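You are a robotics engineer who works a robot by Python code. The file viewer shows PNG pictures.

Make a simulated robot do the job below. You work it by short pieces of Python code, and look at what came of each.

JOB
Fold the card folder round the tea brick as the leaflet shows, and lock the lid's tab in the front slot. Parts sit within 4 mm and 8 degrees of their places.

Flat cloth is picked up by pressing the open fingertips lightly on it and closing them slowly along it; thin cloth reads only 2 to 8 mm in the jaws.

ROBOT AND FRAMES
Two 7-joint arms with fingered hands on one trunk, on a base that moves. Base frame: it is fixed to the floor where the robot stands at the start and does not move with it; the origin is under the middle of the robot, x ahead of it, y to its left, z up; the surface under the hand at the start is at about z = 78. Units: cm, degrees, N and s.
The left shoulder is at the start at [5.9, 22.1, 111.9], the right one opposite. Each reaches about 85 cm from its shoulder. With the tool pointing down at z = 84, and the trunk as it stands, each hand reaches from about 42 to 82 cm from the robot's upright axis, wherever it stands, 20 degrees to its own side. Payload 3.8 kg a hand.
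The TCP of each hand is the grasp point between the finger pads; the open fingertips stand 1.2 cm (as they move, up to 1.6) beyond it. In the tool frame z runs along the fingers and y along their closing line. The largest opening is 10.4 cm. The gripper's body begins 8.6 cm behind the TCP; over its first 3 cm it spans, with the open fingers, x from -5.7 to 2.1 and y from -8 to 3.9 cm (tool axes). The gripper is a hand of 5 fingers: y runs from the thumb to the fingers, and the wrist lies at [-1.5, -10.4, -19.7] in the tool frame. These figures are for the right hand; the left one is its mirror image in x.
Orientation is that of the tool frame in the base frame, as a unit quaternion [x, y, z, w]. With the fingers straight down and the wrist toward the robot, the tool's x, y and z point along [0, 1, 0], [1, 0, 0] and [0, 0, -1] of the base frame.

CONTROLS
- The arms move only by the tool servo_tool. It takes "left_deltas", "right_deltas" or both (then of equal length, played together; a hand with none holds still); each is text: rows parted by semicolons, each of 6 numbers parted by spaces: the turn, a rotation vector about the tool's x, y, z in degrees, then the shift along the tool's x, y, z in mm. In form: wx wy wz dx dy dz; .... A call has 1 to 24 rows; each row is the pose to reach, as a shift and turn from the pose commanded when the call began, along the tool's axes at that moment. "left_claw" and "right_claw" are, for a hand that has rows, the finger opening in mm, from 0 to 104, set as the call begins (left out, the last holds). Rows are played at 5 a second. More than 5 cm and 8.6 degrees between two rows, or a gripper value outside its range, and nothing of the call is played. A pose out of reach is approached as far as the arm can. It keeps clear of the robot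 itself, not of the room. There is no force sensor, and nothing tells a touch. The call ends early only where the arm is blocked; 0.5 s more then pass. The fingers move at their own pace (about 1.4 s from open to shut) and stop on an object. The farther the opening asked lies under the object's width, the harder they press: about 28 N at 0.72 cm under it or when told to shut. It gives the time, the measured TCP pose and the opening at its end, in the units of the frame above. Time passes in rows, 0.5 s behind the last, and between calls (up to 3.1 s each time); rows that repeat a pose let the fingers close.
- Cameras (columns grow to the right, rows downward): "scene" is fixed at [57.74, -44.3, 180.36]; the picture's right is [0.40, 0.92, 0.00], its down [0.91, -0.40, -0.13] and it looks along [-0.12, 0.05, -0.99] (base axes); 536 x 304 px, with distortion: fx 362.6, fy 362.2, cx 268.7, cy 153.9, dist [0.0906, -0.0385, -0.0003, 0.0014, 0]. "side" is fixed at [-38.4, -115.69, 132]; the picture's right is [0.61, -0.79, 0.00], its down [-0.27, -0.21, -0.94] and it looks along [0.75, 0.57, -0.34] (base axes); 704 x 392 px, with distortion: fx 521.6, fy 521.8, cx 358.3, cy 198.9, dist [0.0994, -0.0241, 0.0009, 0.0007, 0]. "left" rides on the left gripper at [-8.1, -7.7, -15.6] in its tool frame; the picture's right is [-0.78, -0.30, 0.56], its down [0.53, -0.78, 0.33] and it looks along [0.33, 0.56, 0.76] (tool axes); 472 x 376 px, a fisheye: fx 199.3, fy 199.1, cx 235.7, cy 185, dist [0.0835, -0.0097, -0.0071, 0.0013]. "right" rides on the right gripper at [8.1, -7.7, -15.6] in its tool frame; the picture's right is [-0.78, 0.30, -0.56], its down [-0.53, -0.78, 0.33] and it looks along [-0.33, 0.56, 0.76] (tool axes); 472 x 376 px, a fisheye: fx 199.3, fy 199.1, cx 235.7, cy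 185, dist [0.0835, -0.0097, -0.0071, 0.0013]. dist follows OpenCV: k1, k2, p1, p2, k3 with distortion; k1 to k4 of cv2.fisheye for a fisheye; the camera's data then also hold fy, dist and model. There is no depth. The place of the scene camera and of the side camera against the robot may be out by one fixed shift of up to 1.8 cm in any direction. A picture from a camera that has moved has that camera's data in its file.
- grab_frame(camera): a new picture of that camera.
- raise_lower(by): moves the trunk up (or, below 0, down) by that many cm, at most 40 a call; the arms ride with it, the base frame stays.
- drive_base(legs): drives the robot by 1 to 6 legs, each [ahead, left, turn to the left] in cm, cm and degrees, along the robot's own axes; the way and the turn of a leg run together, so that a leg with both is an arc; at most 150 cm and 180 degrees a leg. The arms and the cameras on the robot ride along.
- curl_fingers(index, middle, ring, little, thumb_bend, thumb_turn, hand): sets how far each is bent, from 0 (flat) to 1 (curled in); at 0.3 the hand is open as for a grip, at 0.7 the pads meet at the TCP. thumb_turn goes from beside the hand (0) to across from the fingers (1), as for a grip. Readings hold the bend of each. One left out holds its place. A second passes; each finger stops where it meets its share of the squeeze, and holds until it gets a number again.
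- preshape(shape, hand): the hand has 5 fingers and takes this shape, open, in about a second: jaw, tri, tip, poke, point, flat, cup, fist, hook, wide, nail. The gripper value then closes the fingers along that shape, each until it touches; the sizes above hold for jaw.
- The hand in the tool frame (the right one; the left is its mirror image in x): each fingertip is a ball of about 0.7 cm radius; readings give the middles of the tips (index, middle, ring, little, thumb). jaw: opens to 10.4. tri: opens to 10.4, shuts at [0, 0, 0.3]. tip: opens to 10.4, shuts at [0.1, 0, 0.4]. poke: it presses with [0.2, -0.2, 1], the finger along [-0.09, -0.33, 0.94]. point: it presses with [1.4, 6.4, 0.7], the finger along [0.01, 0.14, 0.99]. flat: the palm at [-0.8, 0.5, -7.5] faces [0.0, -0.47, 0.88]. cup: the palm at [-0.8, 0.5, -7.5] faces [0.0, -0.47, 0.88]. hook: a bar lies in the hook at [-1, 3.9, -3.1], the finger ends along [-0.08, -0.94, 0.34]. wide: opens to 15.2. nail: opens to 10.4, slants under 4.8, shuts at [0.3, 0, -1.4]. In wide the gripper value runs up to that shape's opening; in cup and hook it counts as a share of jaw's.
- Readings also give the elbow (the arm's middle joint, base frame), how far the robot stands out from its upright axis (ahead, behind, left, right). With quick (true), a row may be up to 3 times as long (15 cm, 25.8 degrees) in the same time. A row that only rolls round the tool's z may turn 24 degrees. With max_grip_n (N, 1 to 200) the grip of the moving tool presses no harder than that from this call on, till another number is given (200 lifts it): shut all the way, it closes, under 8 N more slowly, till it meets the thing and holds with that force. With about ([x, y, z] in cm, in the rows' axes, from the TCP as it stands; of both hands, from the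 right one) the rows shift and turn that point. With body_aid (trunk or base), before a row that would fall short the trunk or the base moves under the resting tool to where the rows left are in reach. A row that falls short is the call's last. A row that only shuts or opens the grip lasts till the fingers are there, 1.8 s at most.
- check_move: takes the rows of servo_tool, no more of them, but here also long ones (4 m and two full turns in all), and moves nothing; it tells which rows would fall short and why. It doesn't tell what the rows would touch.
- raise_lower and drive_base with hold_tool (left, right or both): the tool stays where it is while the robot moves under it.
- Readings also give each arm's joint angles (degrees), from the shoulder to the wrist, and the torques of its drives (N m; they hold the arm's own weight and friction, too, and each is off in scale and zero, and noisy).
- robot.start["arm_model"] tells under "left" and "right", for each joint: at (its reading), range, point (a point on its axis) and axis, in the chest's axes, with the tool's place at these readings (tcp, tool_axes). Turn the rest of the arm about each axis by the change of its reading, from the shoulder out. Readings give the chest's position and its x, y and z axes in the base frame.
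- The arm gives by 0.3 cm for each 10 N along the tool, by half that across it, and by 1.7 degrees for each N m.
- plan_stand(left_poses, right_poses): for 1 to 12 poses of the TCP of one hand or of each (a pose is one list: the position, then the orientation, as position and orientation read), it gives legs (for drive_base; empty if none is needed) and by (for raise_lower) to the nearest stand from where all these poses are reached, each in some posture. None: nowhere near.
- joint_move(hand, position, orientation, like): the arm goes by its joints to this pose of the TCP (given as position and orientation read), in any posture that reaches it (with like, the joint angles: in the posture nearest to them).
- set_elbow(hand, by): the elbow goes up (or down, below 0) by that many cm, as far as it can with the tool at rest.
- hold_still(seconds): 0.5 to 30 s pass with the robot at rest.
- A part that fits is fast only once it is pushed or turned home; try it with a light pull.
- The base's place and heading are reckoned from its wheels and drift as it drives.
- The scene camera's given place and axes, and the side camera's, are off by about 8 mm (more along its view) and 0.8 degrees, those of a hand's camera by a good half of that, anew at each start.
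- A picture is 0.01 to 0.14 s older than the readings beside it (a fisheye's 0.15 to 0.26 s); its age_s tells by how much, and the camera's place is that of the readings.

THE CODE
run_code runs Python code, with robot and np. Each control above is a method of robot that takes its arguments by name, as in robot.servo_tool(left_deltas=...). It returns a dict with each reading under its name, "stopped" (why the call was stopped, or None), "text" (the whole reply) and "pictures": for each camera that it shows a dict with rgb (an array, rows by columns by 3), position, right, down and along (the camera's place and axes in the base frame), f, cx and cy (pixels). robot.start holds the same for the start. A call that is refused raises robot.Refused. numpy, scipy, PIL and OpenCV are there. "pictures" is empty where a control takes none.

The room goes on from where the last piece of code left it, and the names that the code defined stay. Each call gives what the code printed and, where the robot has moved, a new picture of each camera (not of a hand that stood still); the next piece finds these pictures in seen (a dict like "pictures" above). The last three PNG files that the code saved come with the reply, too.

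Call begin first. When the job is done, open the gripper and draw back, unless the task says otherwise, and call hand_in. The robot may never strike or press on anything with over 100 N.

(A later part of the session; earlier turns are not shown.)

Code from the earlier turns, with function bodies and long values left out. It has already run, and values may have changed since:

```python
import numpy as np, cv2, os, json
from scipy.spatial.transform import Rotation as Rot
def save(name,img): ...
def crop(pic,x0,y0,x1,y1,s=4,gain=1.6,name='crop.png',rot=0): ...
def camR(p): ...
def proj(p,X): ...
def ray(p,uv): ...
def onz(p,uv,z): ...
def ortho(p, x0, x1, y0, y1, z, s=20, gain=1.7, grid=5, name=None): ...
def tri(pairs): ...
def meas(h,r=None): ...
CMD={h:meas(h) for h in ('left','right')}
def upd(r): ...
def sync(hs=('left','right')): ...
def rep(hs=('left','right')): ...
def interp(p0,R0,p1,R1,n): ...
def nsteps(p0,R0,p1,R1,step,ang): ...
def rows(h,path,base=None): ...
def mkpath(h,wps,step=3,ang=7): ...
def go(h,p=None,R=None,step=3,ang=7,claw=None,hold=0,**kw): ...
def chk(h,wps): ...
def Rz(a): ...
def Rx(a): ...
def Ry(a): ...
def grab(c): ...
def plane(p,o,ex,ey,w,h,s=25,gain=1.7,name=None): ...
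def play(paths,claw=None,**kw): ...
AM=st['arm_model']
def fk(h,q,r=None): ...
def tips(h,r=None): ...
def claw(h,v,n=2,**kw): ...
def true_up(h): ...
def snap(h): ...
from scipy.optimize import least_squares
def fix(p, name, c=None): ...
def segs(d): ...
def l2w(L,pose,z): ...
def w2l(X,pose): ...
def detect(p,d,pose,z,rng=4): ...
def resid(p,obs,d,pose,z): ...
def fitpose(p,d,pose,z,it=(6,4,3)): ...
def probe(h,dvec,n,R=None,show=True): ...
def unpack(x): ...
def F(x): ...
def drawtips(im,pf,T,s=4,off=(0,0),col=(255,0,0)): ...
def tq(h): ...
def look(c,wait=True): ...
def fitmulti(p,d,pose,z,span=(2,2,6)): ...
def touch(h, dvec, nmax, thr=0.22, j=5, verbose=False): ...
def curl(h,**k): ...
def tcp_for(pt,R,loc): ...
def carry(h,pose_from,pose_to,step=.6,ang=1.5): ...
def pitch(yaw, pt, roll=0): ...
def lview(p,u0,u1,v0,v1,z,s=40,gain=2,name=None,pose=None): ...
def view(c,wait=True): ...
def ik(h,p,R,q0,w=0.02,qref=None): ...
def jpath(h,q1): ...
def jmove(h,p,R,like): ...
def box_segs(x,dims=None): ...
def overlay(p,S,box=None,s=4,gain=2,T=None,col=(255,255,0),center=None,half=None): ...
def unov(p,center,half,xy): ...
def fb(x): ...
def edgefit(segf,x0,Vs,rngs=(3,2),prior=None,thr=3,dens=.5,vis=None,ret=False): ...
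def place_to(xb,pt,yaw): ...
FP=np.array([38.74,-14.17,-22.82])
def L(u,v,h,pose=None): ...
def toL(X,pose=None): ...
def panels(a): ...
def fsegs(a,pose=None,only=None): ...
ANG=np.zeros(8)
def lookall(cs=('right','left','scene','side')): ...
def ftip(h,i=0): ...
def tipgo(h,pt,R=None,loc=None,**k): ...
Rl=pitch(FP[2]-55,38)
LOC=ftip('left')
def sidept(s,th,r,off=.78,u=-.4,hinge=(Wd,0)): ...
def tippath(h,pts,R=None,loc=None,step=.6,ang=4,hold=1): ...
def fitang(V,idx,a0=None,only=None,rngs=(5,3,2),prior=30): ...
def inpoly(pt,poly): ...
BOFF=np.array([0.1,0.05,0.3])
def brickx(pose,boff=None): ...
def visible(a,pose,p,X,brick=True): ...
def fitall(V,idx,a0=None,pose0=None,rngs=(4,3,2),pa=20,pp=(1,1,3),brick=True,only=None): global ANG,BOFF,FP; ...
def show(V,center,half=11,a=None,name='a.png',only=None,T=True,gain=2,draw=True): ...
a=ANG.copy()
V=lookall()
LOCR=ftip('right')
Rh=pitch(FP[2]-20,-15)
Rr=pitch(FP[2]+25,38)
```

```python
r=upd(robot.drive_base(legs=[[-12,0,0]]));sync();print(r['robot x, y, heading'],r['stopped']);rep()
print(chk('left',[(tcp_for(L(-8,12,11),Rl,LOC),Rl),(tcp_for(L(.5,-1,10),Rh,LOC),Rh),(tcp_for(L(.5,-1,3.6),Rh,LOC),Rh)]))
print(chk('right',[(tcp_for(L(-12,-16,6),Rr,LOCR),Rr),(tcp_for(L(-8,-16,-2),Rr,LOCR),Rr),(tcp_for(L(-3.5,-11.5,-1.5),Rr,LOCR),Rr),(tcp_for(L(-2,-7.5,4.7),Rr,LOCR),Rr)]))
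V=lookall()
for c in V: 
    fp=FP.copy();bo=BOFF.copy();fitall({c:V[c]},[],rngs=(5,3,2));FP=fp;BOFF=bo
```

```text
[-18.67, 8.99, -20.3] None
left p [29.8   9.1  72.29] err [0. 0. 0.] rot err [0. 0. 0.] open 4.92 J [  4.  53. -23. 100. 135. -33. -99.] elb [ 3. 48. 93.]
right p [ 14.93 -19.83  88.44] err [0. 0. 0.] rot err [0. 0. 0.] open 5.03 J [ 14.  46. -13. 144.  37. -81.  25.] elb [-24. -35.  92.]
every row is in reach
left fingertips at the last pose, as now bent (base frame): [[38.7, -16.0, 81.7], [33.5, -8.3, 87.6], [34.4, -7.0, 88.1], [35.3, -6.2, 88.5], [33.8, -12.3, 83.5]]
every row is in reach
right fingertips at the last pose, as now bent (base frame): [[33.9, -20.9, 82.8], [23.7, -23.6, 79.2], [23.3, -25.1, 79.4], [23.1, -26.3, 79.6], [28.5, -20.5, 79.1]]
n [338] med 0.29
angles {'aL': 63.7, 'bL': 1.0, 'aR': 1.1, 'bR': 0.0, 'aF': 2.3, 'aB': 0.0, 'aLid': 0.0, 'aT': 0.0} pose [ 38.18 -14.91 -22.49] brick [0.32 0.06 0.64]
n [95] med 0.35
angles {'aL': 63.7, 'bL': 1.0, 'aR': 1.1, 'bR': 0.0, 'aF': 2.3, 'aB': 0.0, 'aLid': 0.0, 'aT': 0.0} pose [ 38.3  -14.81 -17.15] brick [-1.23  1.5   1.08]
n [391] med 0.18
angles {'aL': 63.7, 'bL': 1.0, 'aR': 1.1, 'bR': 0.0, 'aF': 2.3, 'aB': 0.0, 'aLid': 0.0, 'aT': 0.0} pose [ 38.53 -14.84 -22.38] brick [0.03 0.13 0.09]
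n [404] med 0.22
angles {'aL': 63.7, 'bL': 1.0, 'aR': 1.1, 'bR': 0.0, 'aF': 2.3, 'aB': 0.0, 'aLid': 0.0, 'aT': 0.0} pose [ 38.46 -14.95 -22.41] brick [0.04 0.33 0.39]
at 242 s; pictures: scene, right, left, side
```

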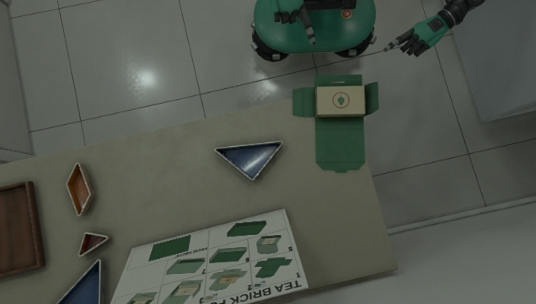

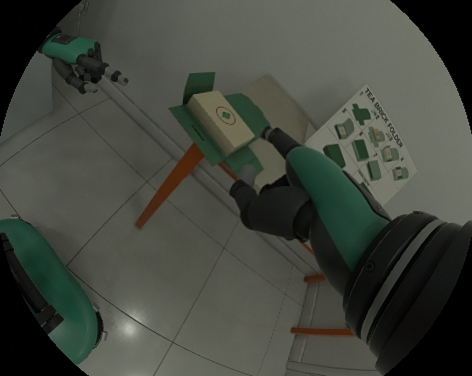

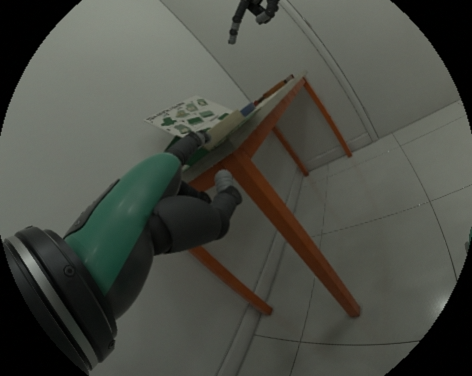

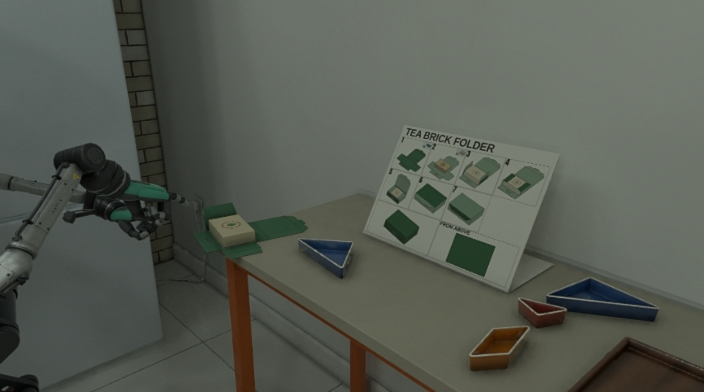

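```python
FP=np.array([38.5,-14.83,-22.45]);BOFF=np.array([.06,.08,.3])
tippath('left',[L(-12,12,13),L(-3,2,12),L(.5,-1,6)],R=[Rl,Rh,Rh],loc=LOC,step=2.5,ang=6);true_up('left')
tippath('right',[L(-12,-16,6),L(-8,-14,-1.8)],R=[Rr,Rr],loc=LOCR,step=2.5,ang=6);true_up('right');rep()
V=lookall()
for c in V: 
    fp=FP.copy();bo=BOFF.copy();fitall({c:V[c]},[],rngs=(5,3,2));FP=fp;BOFF=bo
show(V,L(-2,-6,1),13)
```

```text
left p [32.16 -8.33 84.12] err [ 0.   -0.   -0.15] rot err [0.16 0.09 0.24] open 4.92 J [ 74.  24. -67.  92.  52. -84.  38.] elb [ 22.  28. 101.]
right p [ 19.93 -26.41  68.55] err [ 0.2  -0.23 -0.1 ] rot err [ 0.39 -0.04  0.16] open 5.03 J [ -9.  39. -16. 105.  22.   1.   8.] elb [-31. -29.  89.]
n [90] med 0.15
angles {'aL': 63.7, 'bL': 1.0, 'aR': 1.1, 'bR': 0.0, 'aF': 2.3, 'aB': 0.0, 'aLid': 0.0, 'aT': 0.0} pose [ 38.74 -14.83 -23.48] brick [0.29 0.14 0.75]
n [259] med 0.23
angles {'aL': 63.7, 'bL': 1.0, 'aR': 1.1, 'bR': 0.0, 'aF': 2.3, 'aB': 0.0, 'aLid': 0.0, 'aT': 0.0} pose [ 38.47 -14.84 -22.37] brick [0.11 0.08 0.79]
n [374] med 0.19
angles {'aL': 63.7, 'bL': 1.0, 'aR': 1.1, 'bR': 0.0, 'aF': 2.3, 'aB': 0.0, 'aLid': 0.0, 'aT': 0.0} pose [ 38.53 -14.85 -22.35] brick [ 0.04  0.12 -0.  ]
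n [389] med 0.22
angles {'aL': 63.7, 'bL': 1.0, 'aR': 1.1, 'bR': 0.0, 'aF': 2.3, 'aB': 0.0, 'aLid': 0.0, 'aT': 0.0} pose [ 38.46 -14.97 -22.39] brick [0.   0.29 0.58]
at 251 s; pictures: scene, right, left, side, a.png
```

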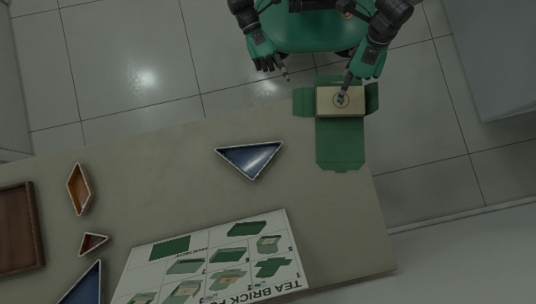

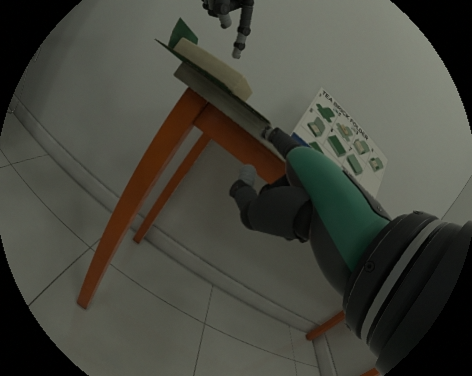

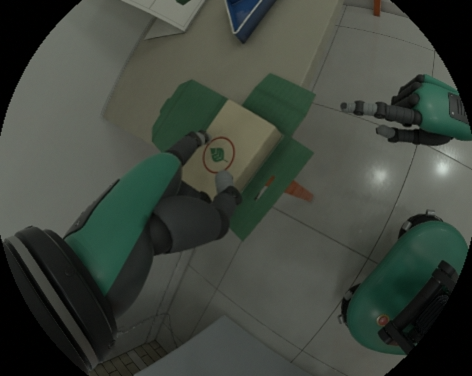

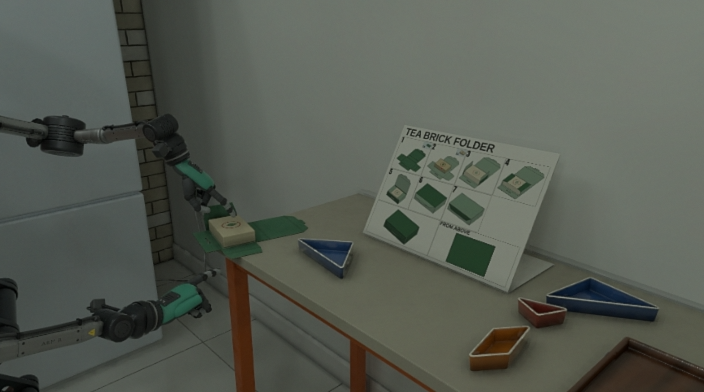

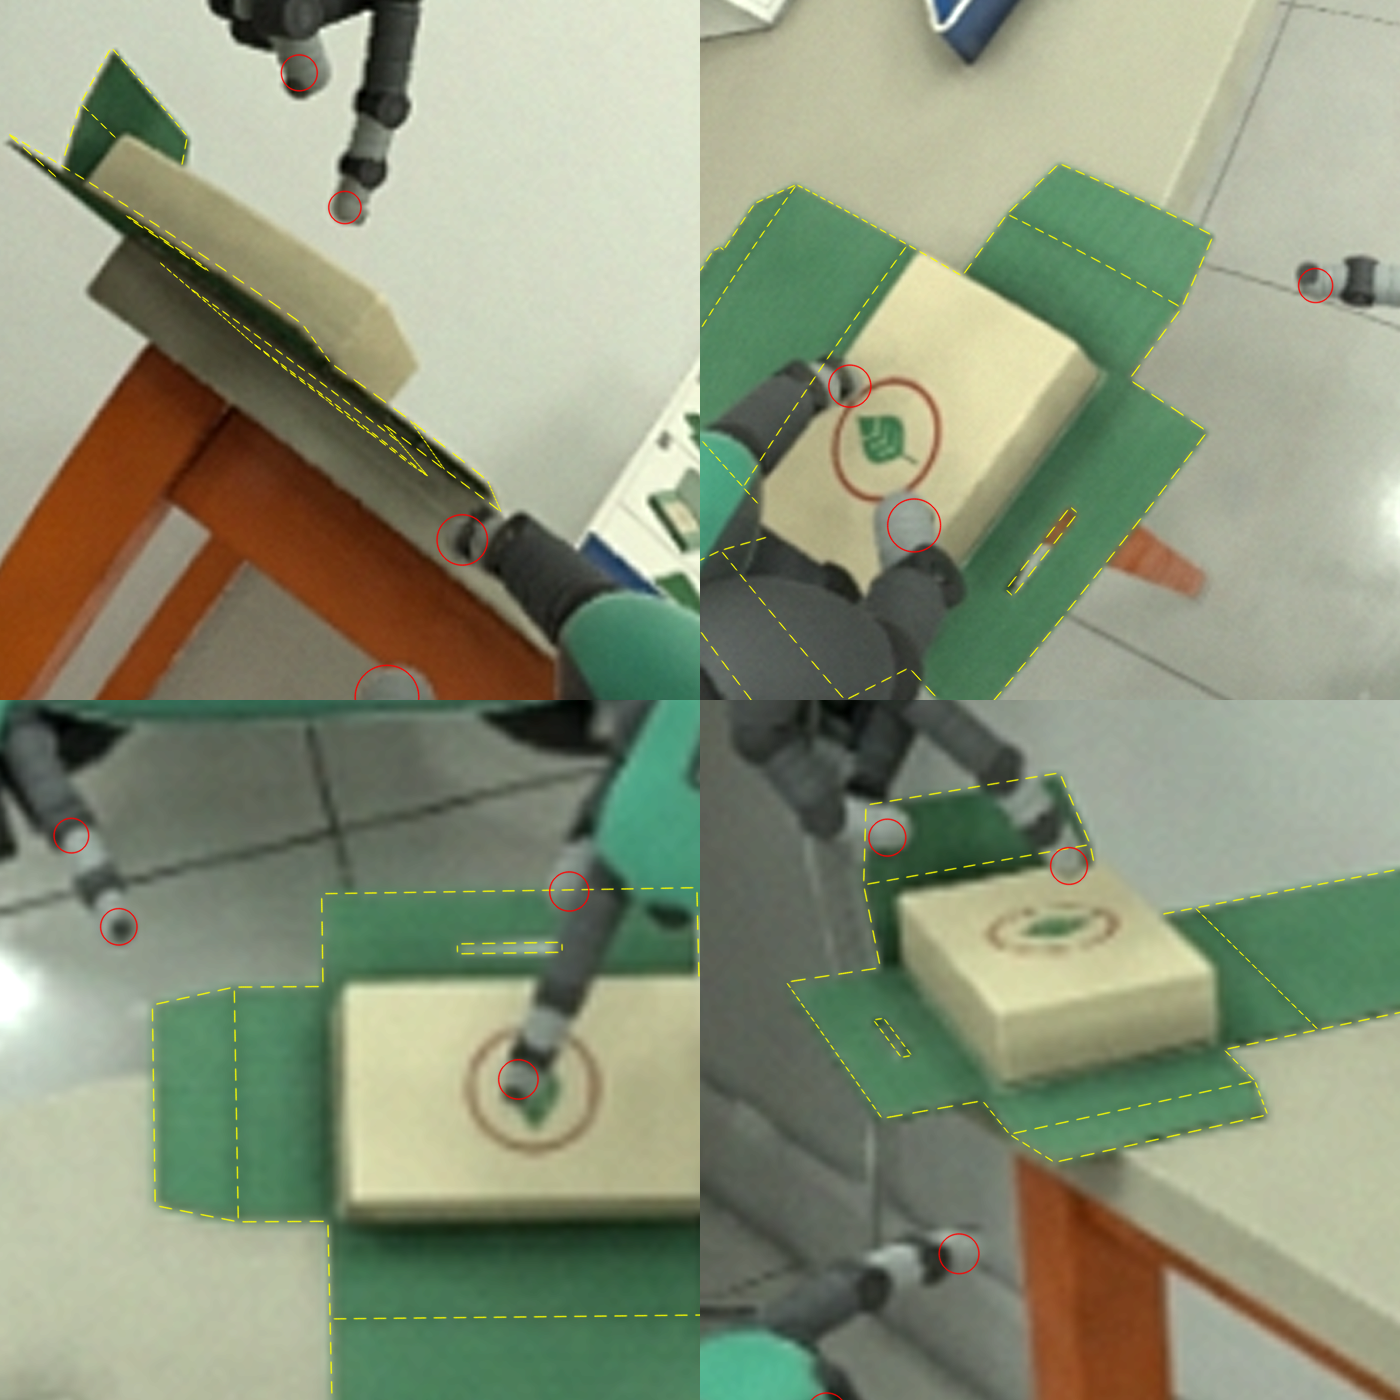

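```python
def press(h,dvec,nmax,thr,j=5):
    b=np.mean([upd(robot.hold_still(seconds=.5))[h+'_joint torques'] for i in range(2)],0)
    for i in range(nmax):
        if not go(h,CMD[h][0]+np.array(dvec),hold=1): return False
        d=tq(h)-b;print(toL(tips(h)[0])[0],d)
        if abs(d[j])>thr: return True
    return False
tippath('left',[L(.5,-1,4.1)],loc=LOC,step=.8)
press('left',[0,0,-.2],8,.8)
tippath('right',[L(-3.5,-11.6,-1.6)],loc=LOCR,step=1)
tippath('right',[sidept(-1,t,4.8,u=-3.5+2.0*max(0,t-20)/30) for t in range(0,51,5)],loc=LOCR)
print(toL(tips('right')))
V=lookall();a=ANG.copy();a[2]=55;fitall(V,[2,3],a,rngs=(7,5,3,2));show(V,L(0,-4,2),11)
```

```text
[ 0.79 -0.92  3.87] [-0.23 -0.62  0.3  -0.29 -0.09  0.09 -0.03]
[ 0.72 -0.87  3.62] [-0.93  0.49 -0.1   0.24 -0.07  0.12  0.01]
[ 0.71 -1.05  3.53] [-1.32  0.4  -0.79 -0.3  -0.06 -0.03  0.01]
[ 0.88 -1.14  3.47] [-1.73  0.24 -1.08 -0.78  0.13 -0.15 -0.04]
[ 0.93 -1.13  3.43] [-3.1   0.96 -1.56 -0.42  0.25 -0.47 -0.01]
[ 1.59 -1.18  3.54] [-0.32 -0.29 -0.75 -0.69  0.04 -0.08 -0.04]
[ 1.05 -1.23  3.41] [-5.1  -0.05 -3.43 -0.12  0.95 -0.82 -0.23]
[[ -1.13 -10.71   2.52]
 [ -9.34 -17.01  -0.83]
 [ -9.25 -18.59  -0.61]
 [ -8.88 -19.82  -0.39]
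 [ -6.03 -12.37  -0.83]]
n [116, 218, 311, 294] med 0.31
angles {'aL': 63.7, 'bL': 1.0, 'aR': 46.9, 'bR': 3.3, 'aF': 2.3, 'aB': 0.0, 'aLid': 0.0, 'aT': 0.0} pose [ 38.75 -14.6  -21.08] brick [0.05 0.14 0.77]
at 264 s; pictures: scene, right, left, side, a.png
```

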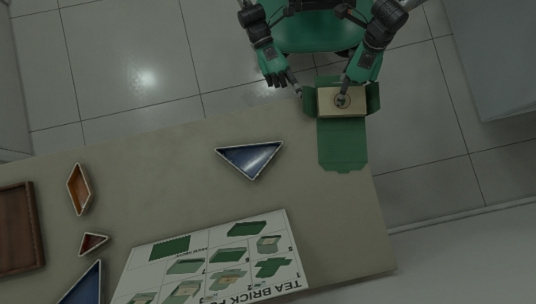

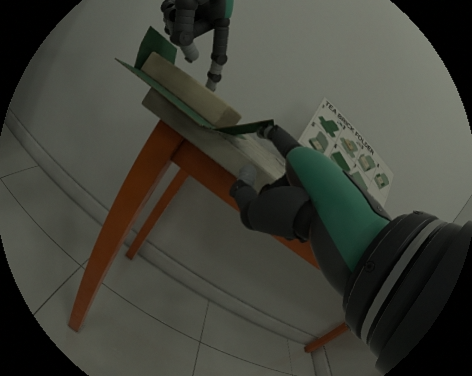

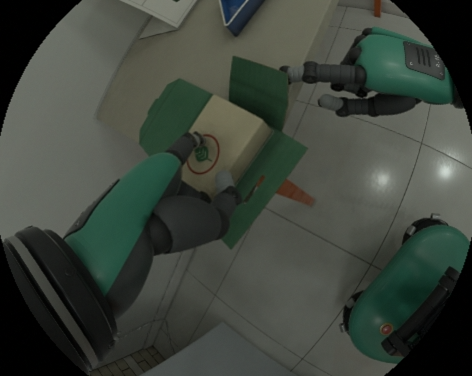

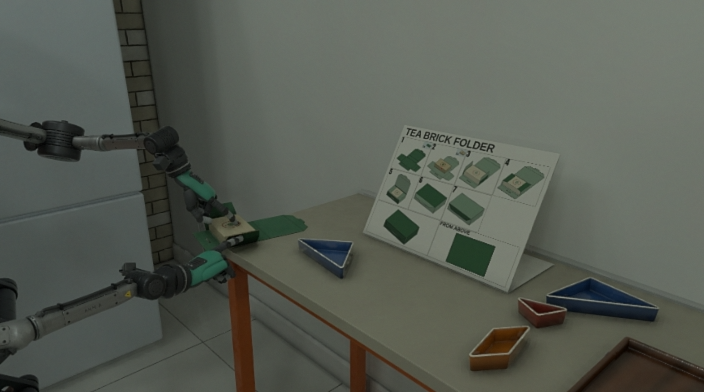

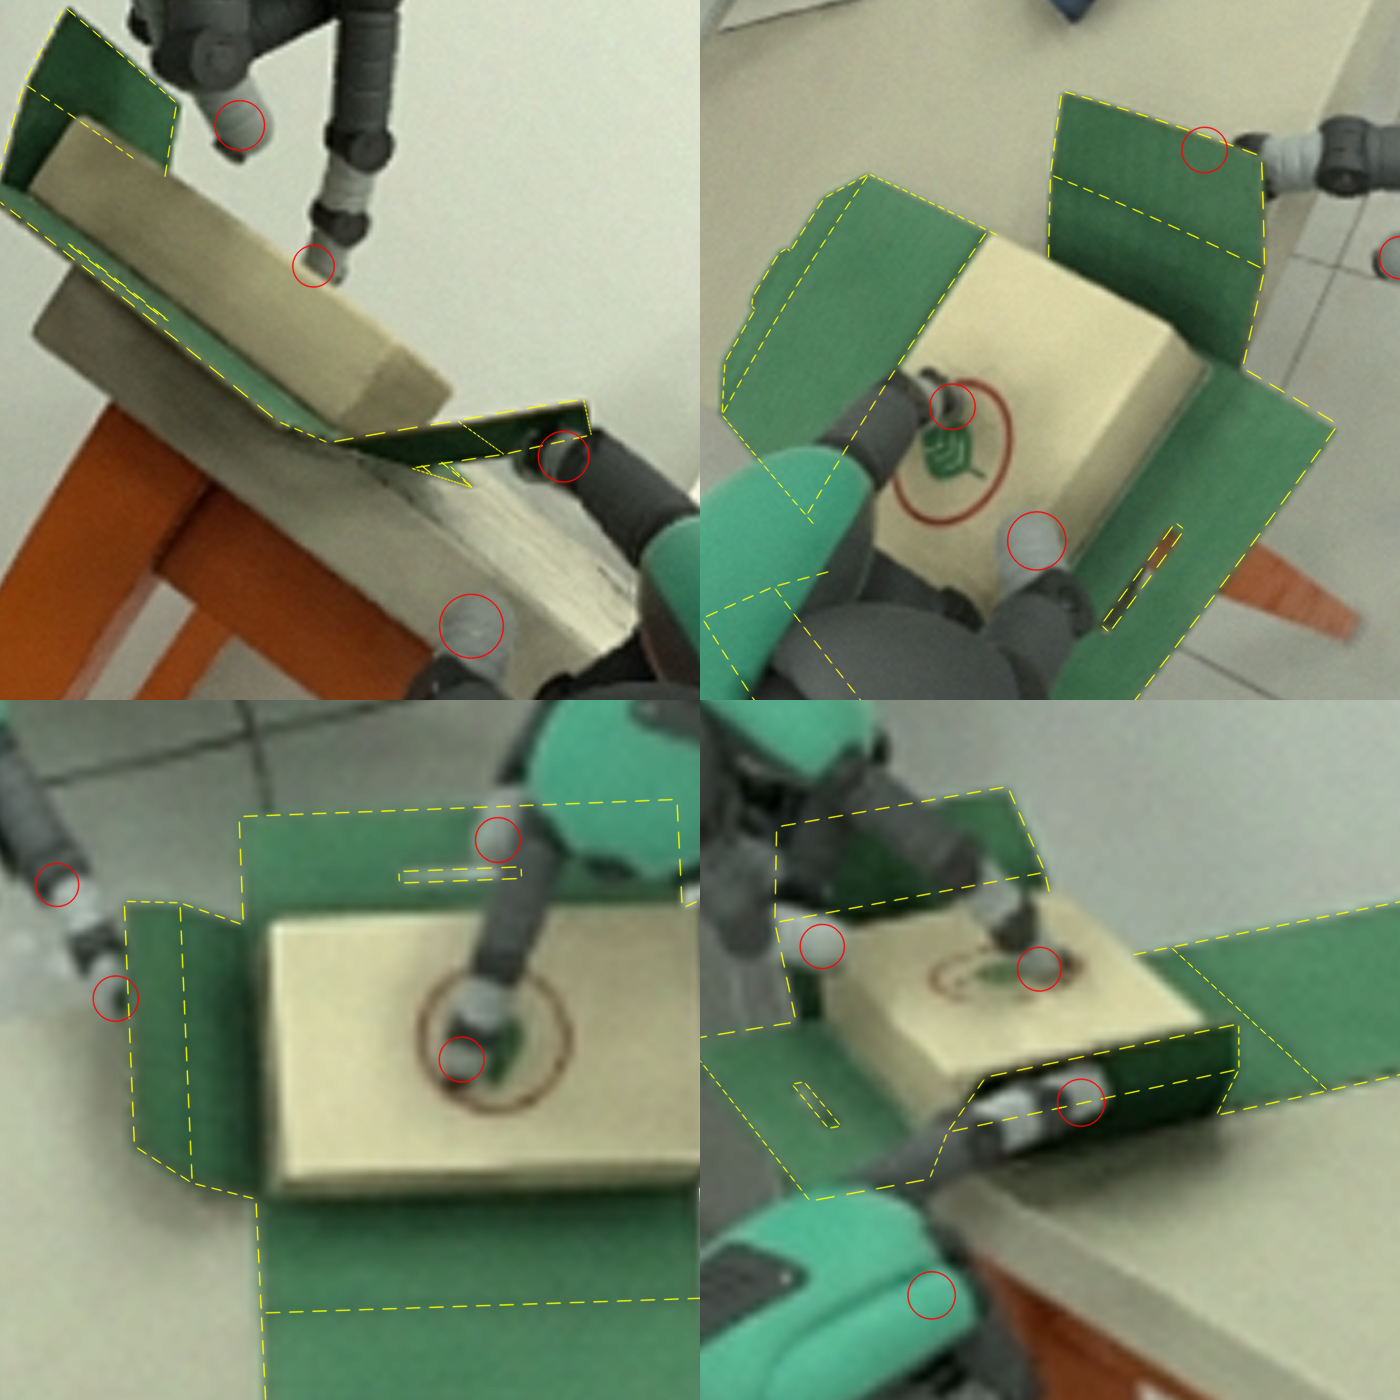

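```python
tippath('right',[sidept(-1,t,4.8-(t-50)*.02,u=-1.3+(t-50)*.025) for t in range(55,86,5)],loc=LOCR)
print(toL(tips('right')))
V=lookall();a=ANG.copy();a[2]=82;fitall(V,[2,3],a,rngs=(7,5,3,2));show(V,L(0,-4,2),11)
```

```text
[[ -0.26  -7.81   4.15]
 [ -8.58 -14.18  -0.04]
 [ -8.53 -15.76   0.17]
 [ -8.18 -17.     0.39]
 [ -5.16  -9.62  -0.06]]
n [155, 156, 289, 266] med 0.34
angles {'aL': 63.7, 'bL': 1.0, 'aR': 76.4, 'bR': 6.3, 'aF': 2.3, 'aB': 0.0, 'aLid': 0.0, 'aT': 0.0} pose [ 38.74 -14.63 -21.12] brick [-0.05  0.42 -0.7 ]
at 267 s; pictures: scene, right, side, a.png
```

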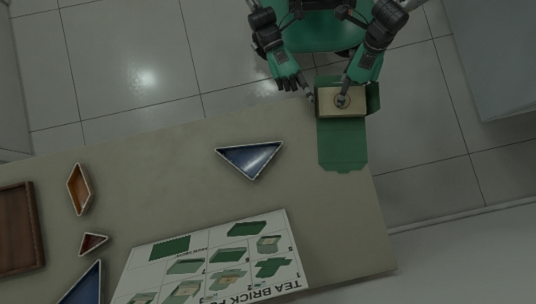

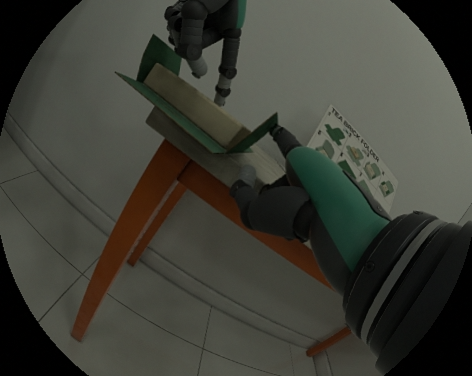

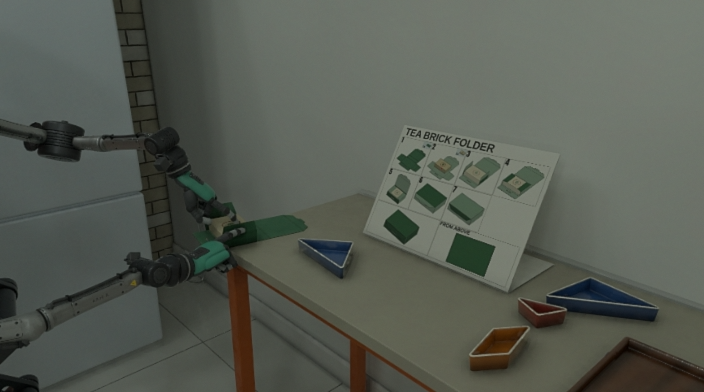

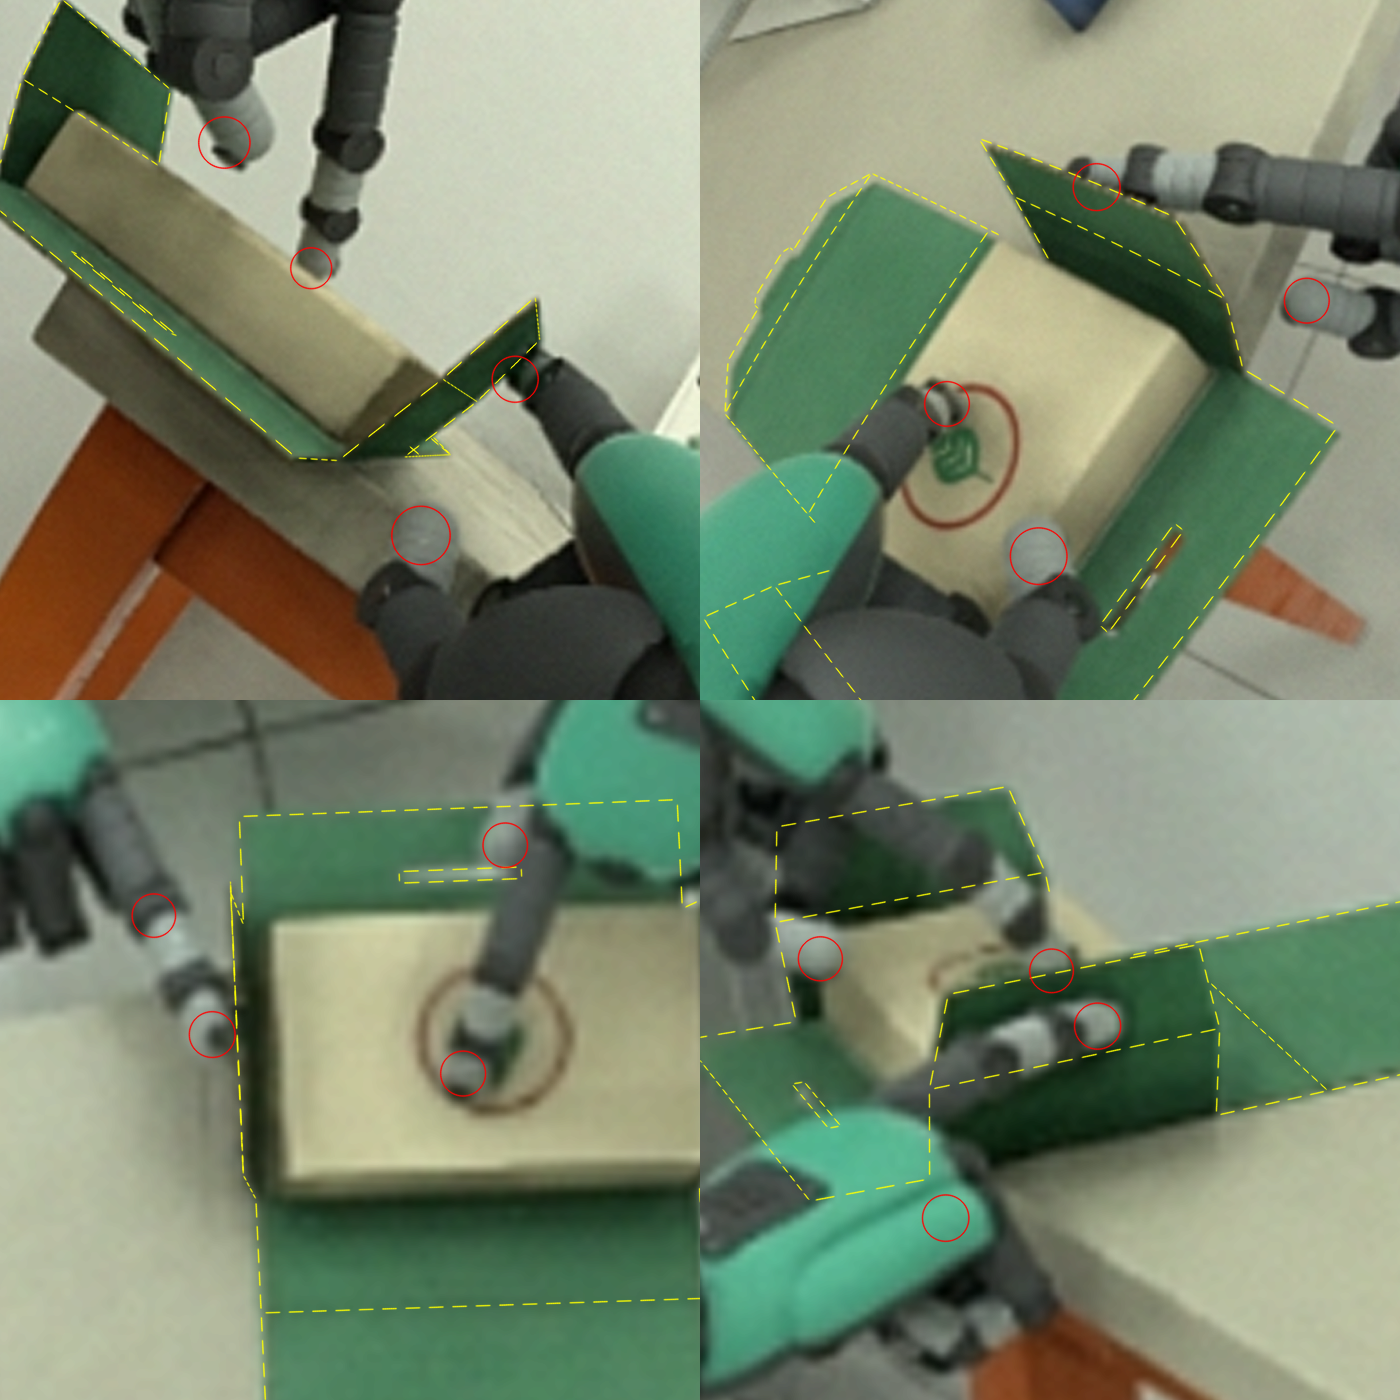

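```python
tippath('right',[L(-1,-10,3.3),L(-3,-14,3.2)],loc=LOCR,step=.8)
go('left',CMD['left'][0]+[0,0,2],step=.7)
Rl=pitch(FP[2]-55,8);Rr=pitch(FP[2]+55,8)
print(chk('left',[(tcp_for(L(-3,6,11),Rh,LOC),Rh),(tcp_for(L(-3,15,9),Rl,LOC),Rl),(tcp_for(L(-3,14,2.6),Rl,LOC),Rl),(tcp_for(L(-.4,7.5,2.6),Rl,LOC),Rl),(tcp_for(L(-.4,4.7,4),Rl,LOC),Rl)]))
print(chk('right',[(tcp_for(L(-3,-14,3.2),Rr,LOCR),Rr),(tcp_for(L(-.4,-7.5,2.6),Rr,LOCR),Rr),(tcp_for(L(-.4,-4.7,4),Rr,LOCR),Rr)]))
tippath('left',[L(-1,0,11),L(-3,8,11),L(-3,15,9),L(-3,14,2.6)],R=[Rh,Rh,Rl,Rl],loc=LOC,step=2.5,ang=6);true_up('left')
tippath('right',[L(-3,-14,2.8)],R=[Rr],loc=LOCR,ang=5);true_up('right');rep()
V=lookall();a=ANG.copy();a[2]=54;a[3]=1;fitall(V,[0,1,2,3],a,rngs=(7,5,3,2));show(V,L(0,0,2),15)
```

```text
every row is in reach
left fingertips at the last pose, as now bent (base frame): [[40.2, -10.2, 82.2], [39.8, 0.7, 84.0], [41.1, 1.4, 84.5], [42.3, 1.7, 84.9], [38.1, -4.2, 81.4]]
every row is in reach
right fingertips at the last pose, as now bent (base frame): [[36.9, -19.1, 81.9], [29.2, -26.9, 83.8], [29.8, -28.4, 84.3], [30.4, -29.4, 84.6], [31.2, -22.2, 81.3]]
left p [39.95  8.72 76.92] err [-0.09  0.06 -0.08] rot err [ 0.24  0.17 -0.31] open 4.88 J [ 50.  56. -51.  92.  90. -47. -39.] elb [15. 44. 99.]
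right p [ 24.2  -32.84  77.32] err [ 0.22 -0.12 -0.01] rot err [-0.03 -0.15  0.15] open 5.06 J [ 121.   54. -148.   92.   -9.   21.   94.] elb [-12. -42. 116.]
n [276, 238, 338, 204] med 0.34
angles {'aL': 61.2, 'bL': 8.0, 'aR': 57.4, 'bR': 1.6, 'aF': 2.3, 'aB': 0.0, 'aLid': 0.0, 'aT': 0.0} pose [ 38.72 -14.65 -21.06] brick [0.08 0.1  0.2 ]
at 282 s; pictures: scene, right, left, side, a.png
```

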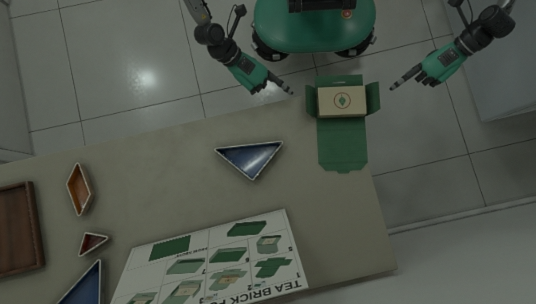

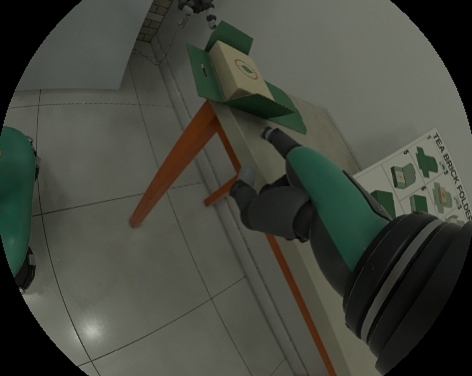

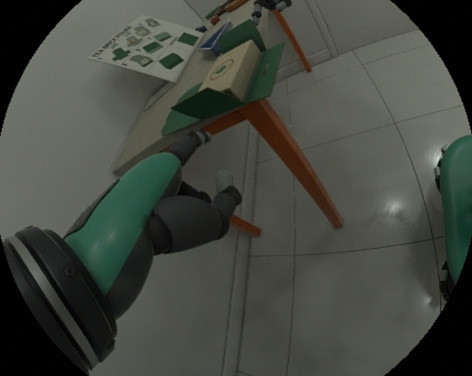

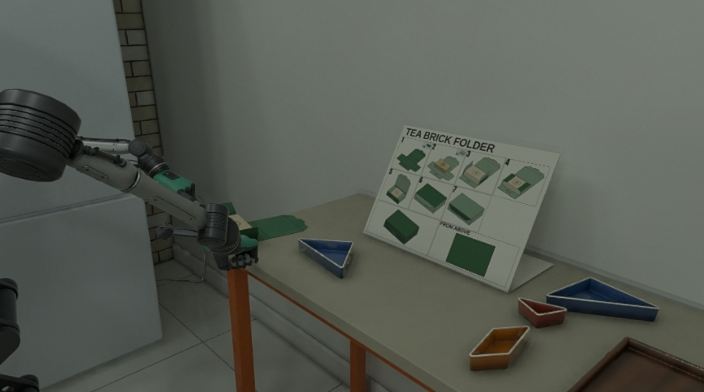

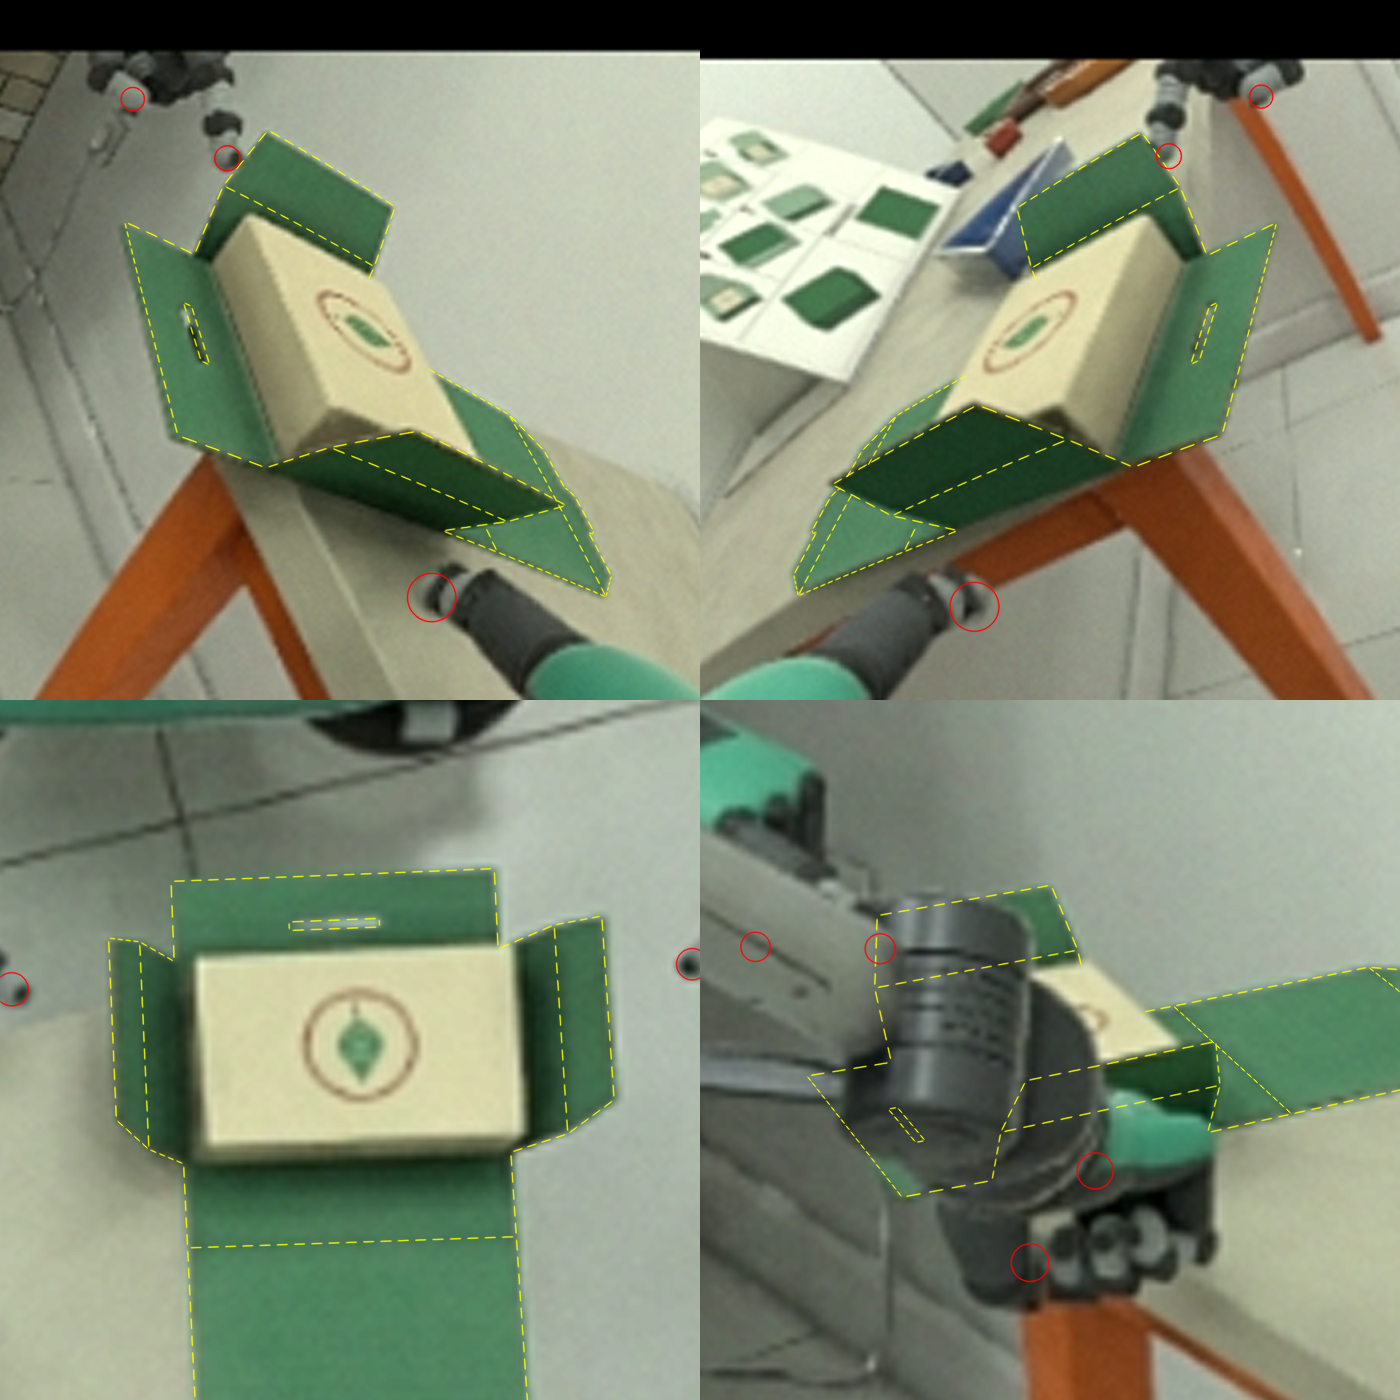

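```python
tippath('right',[L(-8,-20,5),L(-10,-22,16)],loc=LOCR,step=2);rep(['right'])
pt=tcp_for(L(-10,-22,16),Rr,LOCR)
q,e=ik('right',pt,Rr,[40,56,-40,100,90,-60,-39]);print(q,e);jpath('right',q)
print(chk('right',[(tcp_for(L(-3,-14,3.2),Rr,LOCR),Rr)]))
```

```text
right p [ 14.86 -37.89  90.66] err [ 0.31 -0.2   0.13] rot err [0.04 0.47 0.08] open 5.06 J [ 144.   89. -140.  108.  -58.   51.  131.] elb [-28. -42. 112.]
[ 42.12  89.69 -37.25 108.28 120.27 -50.85 -48.54] 0.0018068444283533536
[ 14.72 -37.83  90.71] z [ 0.11  0.08 -0.99] elb [-27.69 -42.33 111.99] wr [  4.83 -46.4  108.85]
[ 21.4  -35.76  97.91] z [ 0.53  0.19 -0.83] elb [-27.65 -42.34 111.81] wr [  4.89 -46.28 108.75]
[ 25.68 -39.95 103.29] z [ 0.77  0.05 -0.64] elb [-27.68 -42.33 111.65] wr [  4.88 -46.21 108.66]
[ 26.45 -46.35 102.88] z [ 0.74 -0.19 -0.65] elb [-27.75 -42.32 111.53] wr [  4.82 -46.19 108.6 ]
[ 23.93 -49.21  97.49] z [ 0.52 -0.28 -0.81] elb [-27.84 -42.29 111.45] wr [  4.72 -46.2  108.57]
[ 19.44 -45.74  91.82] z [ 0.26 -0.16 -0.95] elb [-27.95 -42.26 111.43] wr [  4.62 -46.22 108.58]
[ 14.55 -37.69  90.53] z [ 0.12  0.08 -0.99] elb [-28.04 -42.24 111.45] wr [  4.53 -46.23 108.62]
every row is in reach
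right fingertips at the last pose, as now bent (base frame): [[31.1, -26.8, 81.5], [23.5, -34.5, 83.5], [24.0, -36.0, 83.9], [24.7, -37.0, 84.2], [25.4, -29.9, 80.9]]
at 285 s; pictures: scene, right, side
```

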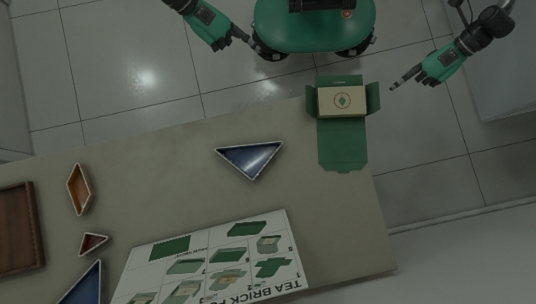

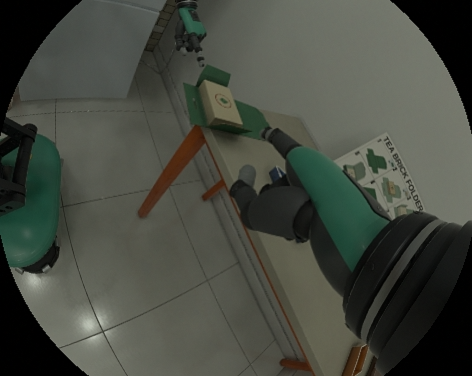

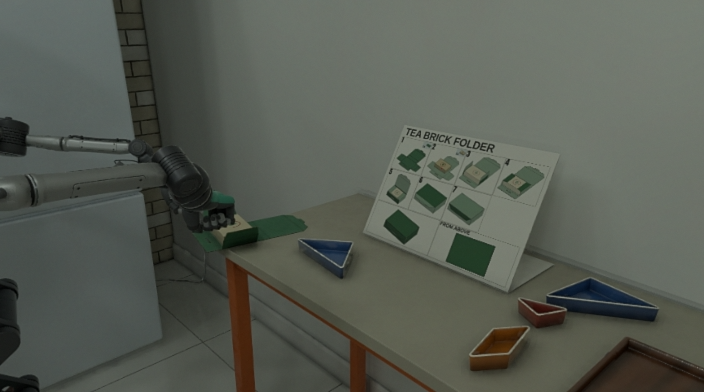

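```python
def ikj2(h,p,R,q0,j2):
    rg=np.array(AM[h]['range'])
    def f(q):
        pp,RR,_=fk(h,q);return np.concatenate([pp-p,np.degrees(Rot.from_matrix(RR@R.T).as_rotvec())*.3,[(q[1]-j2)*.02]])
    s=least_squares(f,np.clip(q0,rg[:,0]+1.1,rg[:,1]-1.1),bounds=(rg[:,0]+1,rg[:,1]-1));return s.x,np.linalg.norm(s.fun[:6])
q,e=ikj2('right',pt,Rr,[30,56,-20,100,90,-70,-49],60);print(q,e);jpath('right',q)
def jmoveq(h,p,R,q):
    r=upd(robot.joint_move(hand=h,position=[float(x) for x in p],orientation=[float(x) for x in Rot.from_matrix(R).as_quat()],like=[float(x) for x in q]));print(r['stopped']);sync([h]);rep([h])
jmoveq('right',pt,Rr,q)
tippath('right',[L(-6,-18,5),L(-3,-14,2.8)],R=[Rr,Rr],loc=LOCR,step=2);true_up('right');rep()
```

```text
[ 14.57  60.     9.21 108.28  93.4  -76.53 -39.98] 2.0441083445145118e-11
[ 14.72 -37.83  90.71] z [ 0.11  0.08 -0.99] elb [-27.69 -42.33 111.99] wr [  4.83 -46.4  108.85]
[ 24.64 -34.55 100.56] z [ 0.59  0.11 -0.8 ] elb [-25.33 -42.79 112.9 ] wr [  7.53 -44.16 111.32]
[ 31.36 -35.16 108.55] z [ 0.83 -0.01 -0.55] elb [-22.65 -43.1  112.  ] wr [ 10.22 -41.33 112.52]
[ 33.99 -39.33 109.51] z [ 0.81 -0.23 -0.53] elb [-20.68 -43.06 109.34] wr [ 11.85 -39.29 112.75]
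[ 31.9  -42.46 102.88] z [ 0.59 -0.31 -0.75] elb [-20.27 -42.46 105.48] wr [ 11.81 -39.28 112.2 ]
[ 24.94 -41.22  94.51] z [ 0.29 -0.16 -0.94] elb [-21.95 -41.18 101.31] wr [  9.58 -41.8  110.77]
[ 14.55 -37.69  90.53] z [ 0.12  0.08 -0.99] elb [-25.81 -39.15  97.94] wr [  4.52 -46.23 108.62]
None
right p [ 14.55 -37.74  90.49] err [0. 0. 0.] rot err [0. 0. 0.] open 5.06 J [ 14.  60.  10. 109.  93. -76. -40.] elb [-26. -39.  98.]
left p [40.03  8.67 76.92] err [-0.01  0.01 -0.08] rot err [ 0.24  0.17 -0.31] open 4.9 J [ 51.  56. -53.  93.  91. -47. -39.] elb [15. 45. 99.]
right p [ 23.94 -32.7   77.32] err [-0.02  0.04 -0.01] rot err [-0.06  0.26  0.01] open 5.06 J [ 29.  43. -16.  93.  76. -66. -44.] elb [-18. -36.  92.]
at 293 s; pictures: scene, right, side
```

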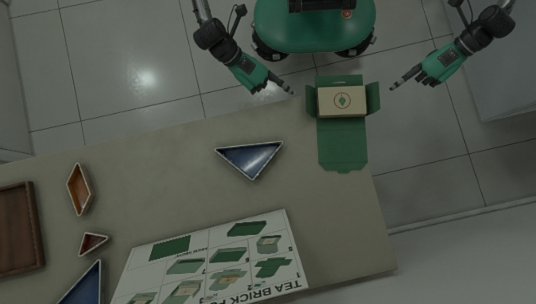

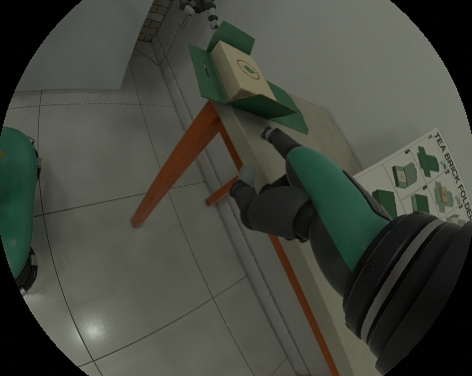

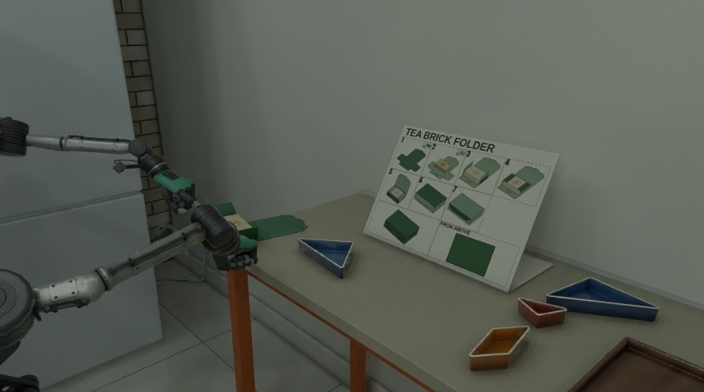

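```python
def mk(h,pts,R=None,loc=None,ns=None,step=.6,ang=4):
    loc=ftip(h) if loc is None else loc
    Rs=R if isinstance(R,list) else [CMD[h][1] if R is None else R]*len(pts)
    p0,Rp=CMD[h];t0=p0+Rp@loc;path=[];nn=[]
    for i,(pt,Rn) in enumerate(zip(pts,Rs)):
        n=nsteps(t0,Rp,np.array(pt),Rn,step,ang) if ns is None else ns[i];nn.append(n)
        for tt,RR in interp(t0,Rp,np.array(pt),Rn,n): path.append((tt-RR@loc,RR))
        t0,Rp=np.array(pt),Rn
    return path,nn
def both(pl,pr,Rl=None,Rr=None,step=.6,ang=4,hold=1,ll=None,lr=None):
    ll=LOC if ll is None else ll;lr=LOCR if lr is None else lr
    ns=np.maximum(mk('left',pl,Rl,ll,None,step,ang)[1],mk('right',pr,Rr,lr,None,step,ang)[1])
    a=mk('left',pl,Rl,ll,ns)[0];b=mk('right',pr,Rr,lr,ns)[0]
    return play({'left':a+[a[-1]]*hold,'right':b+[b[-1]]*hold})
def sym(pts,**k): return both([L(u,v,h) for u,v,h in pts],[L(u,-v,h) for u,v,h in pts],**k)
def tl(): print('L',toL(tips('left')[0])[0],tq('left'),'\nR',toL(tips('right')[0])[0],tq('right'))
sym([(-.3,10.5,2.4)],step=1);tl()
sym([(-.3,8.6,2.4),(-.3,7.6,2.5)],step=.3);tl()
V=lookall();a=ANG.copy();a[[0,2]]=89;a[[1,3]]=2;fitall(V,[0,1,2,3],a,rngs=(6,4,2));show(V,L(0,0,2),13)
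```

```text
L [-0.32 10.27  2.15] [16.24  3.22  6.66  3.94  0.33  0.99  0.06] 
R [ -0.19 -10.31   2.33] [10.45  6.79  6.5   4.64  0.63  0.87 -0.23]
L [-0.47  7.61  1.96] [16.61  1.42  6.13  3.85  0.41  0.9  -0.04] 
R [-0.12 -7.81  2.07] [10.3   4.44  5.85  4.8   0.84  0.82 -0.16]
n [189, 200, 307, 192] med 0.4
angles {'aL': 88.9, 'bL': 9.2, 'aR': 100.2, 'bR': -6.5, 'aF': 2.3, 'aB': 0.0, 'aLid': 0.0, 'aT': 0.0} pose [ 39.   -14.58 -20.98] brick [0.14 0.59 0.73]
at 297 s; pictures: scene, right, left, side, a.png
```

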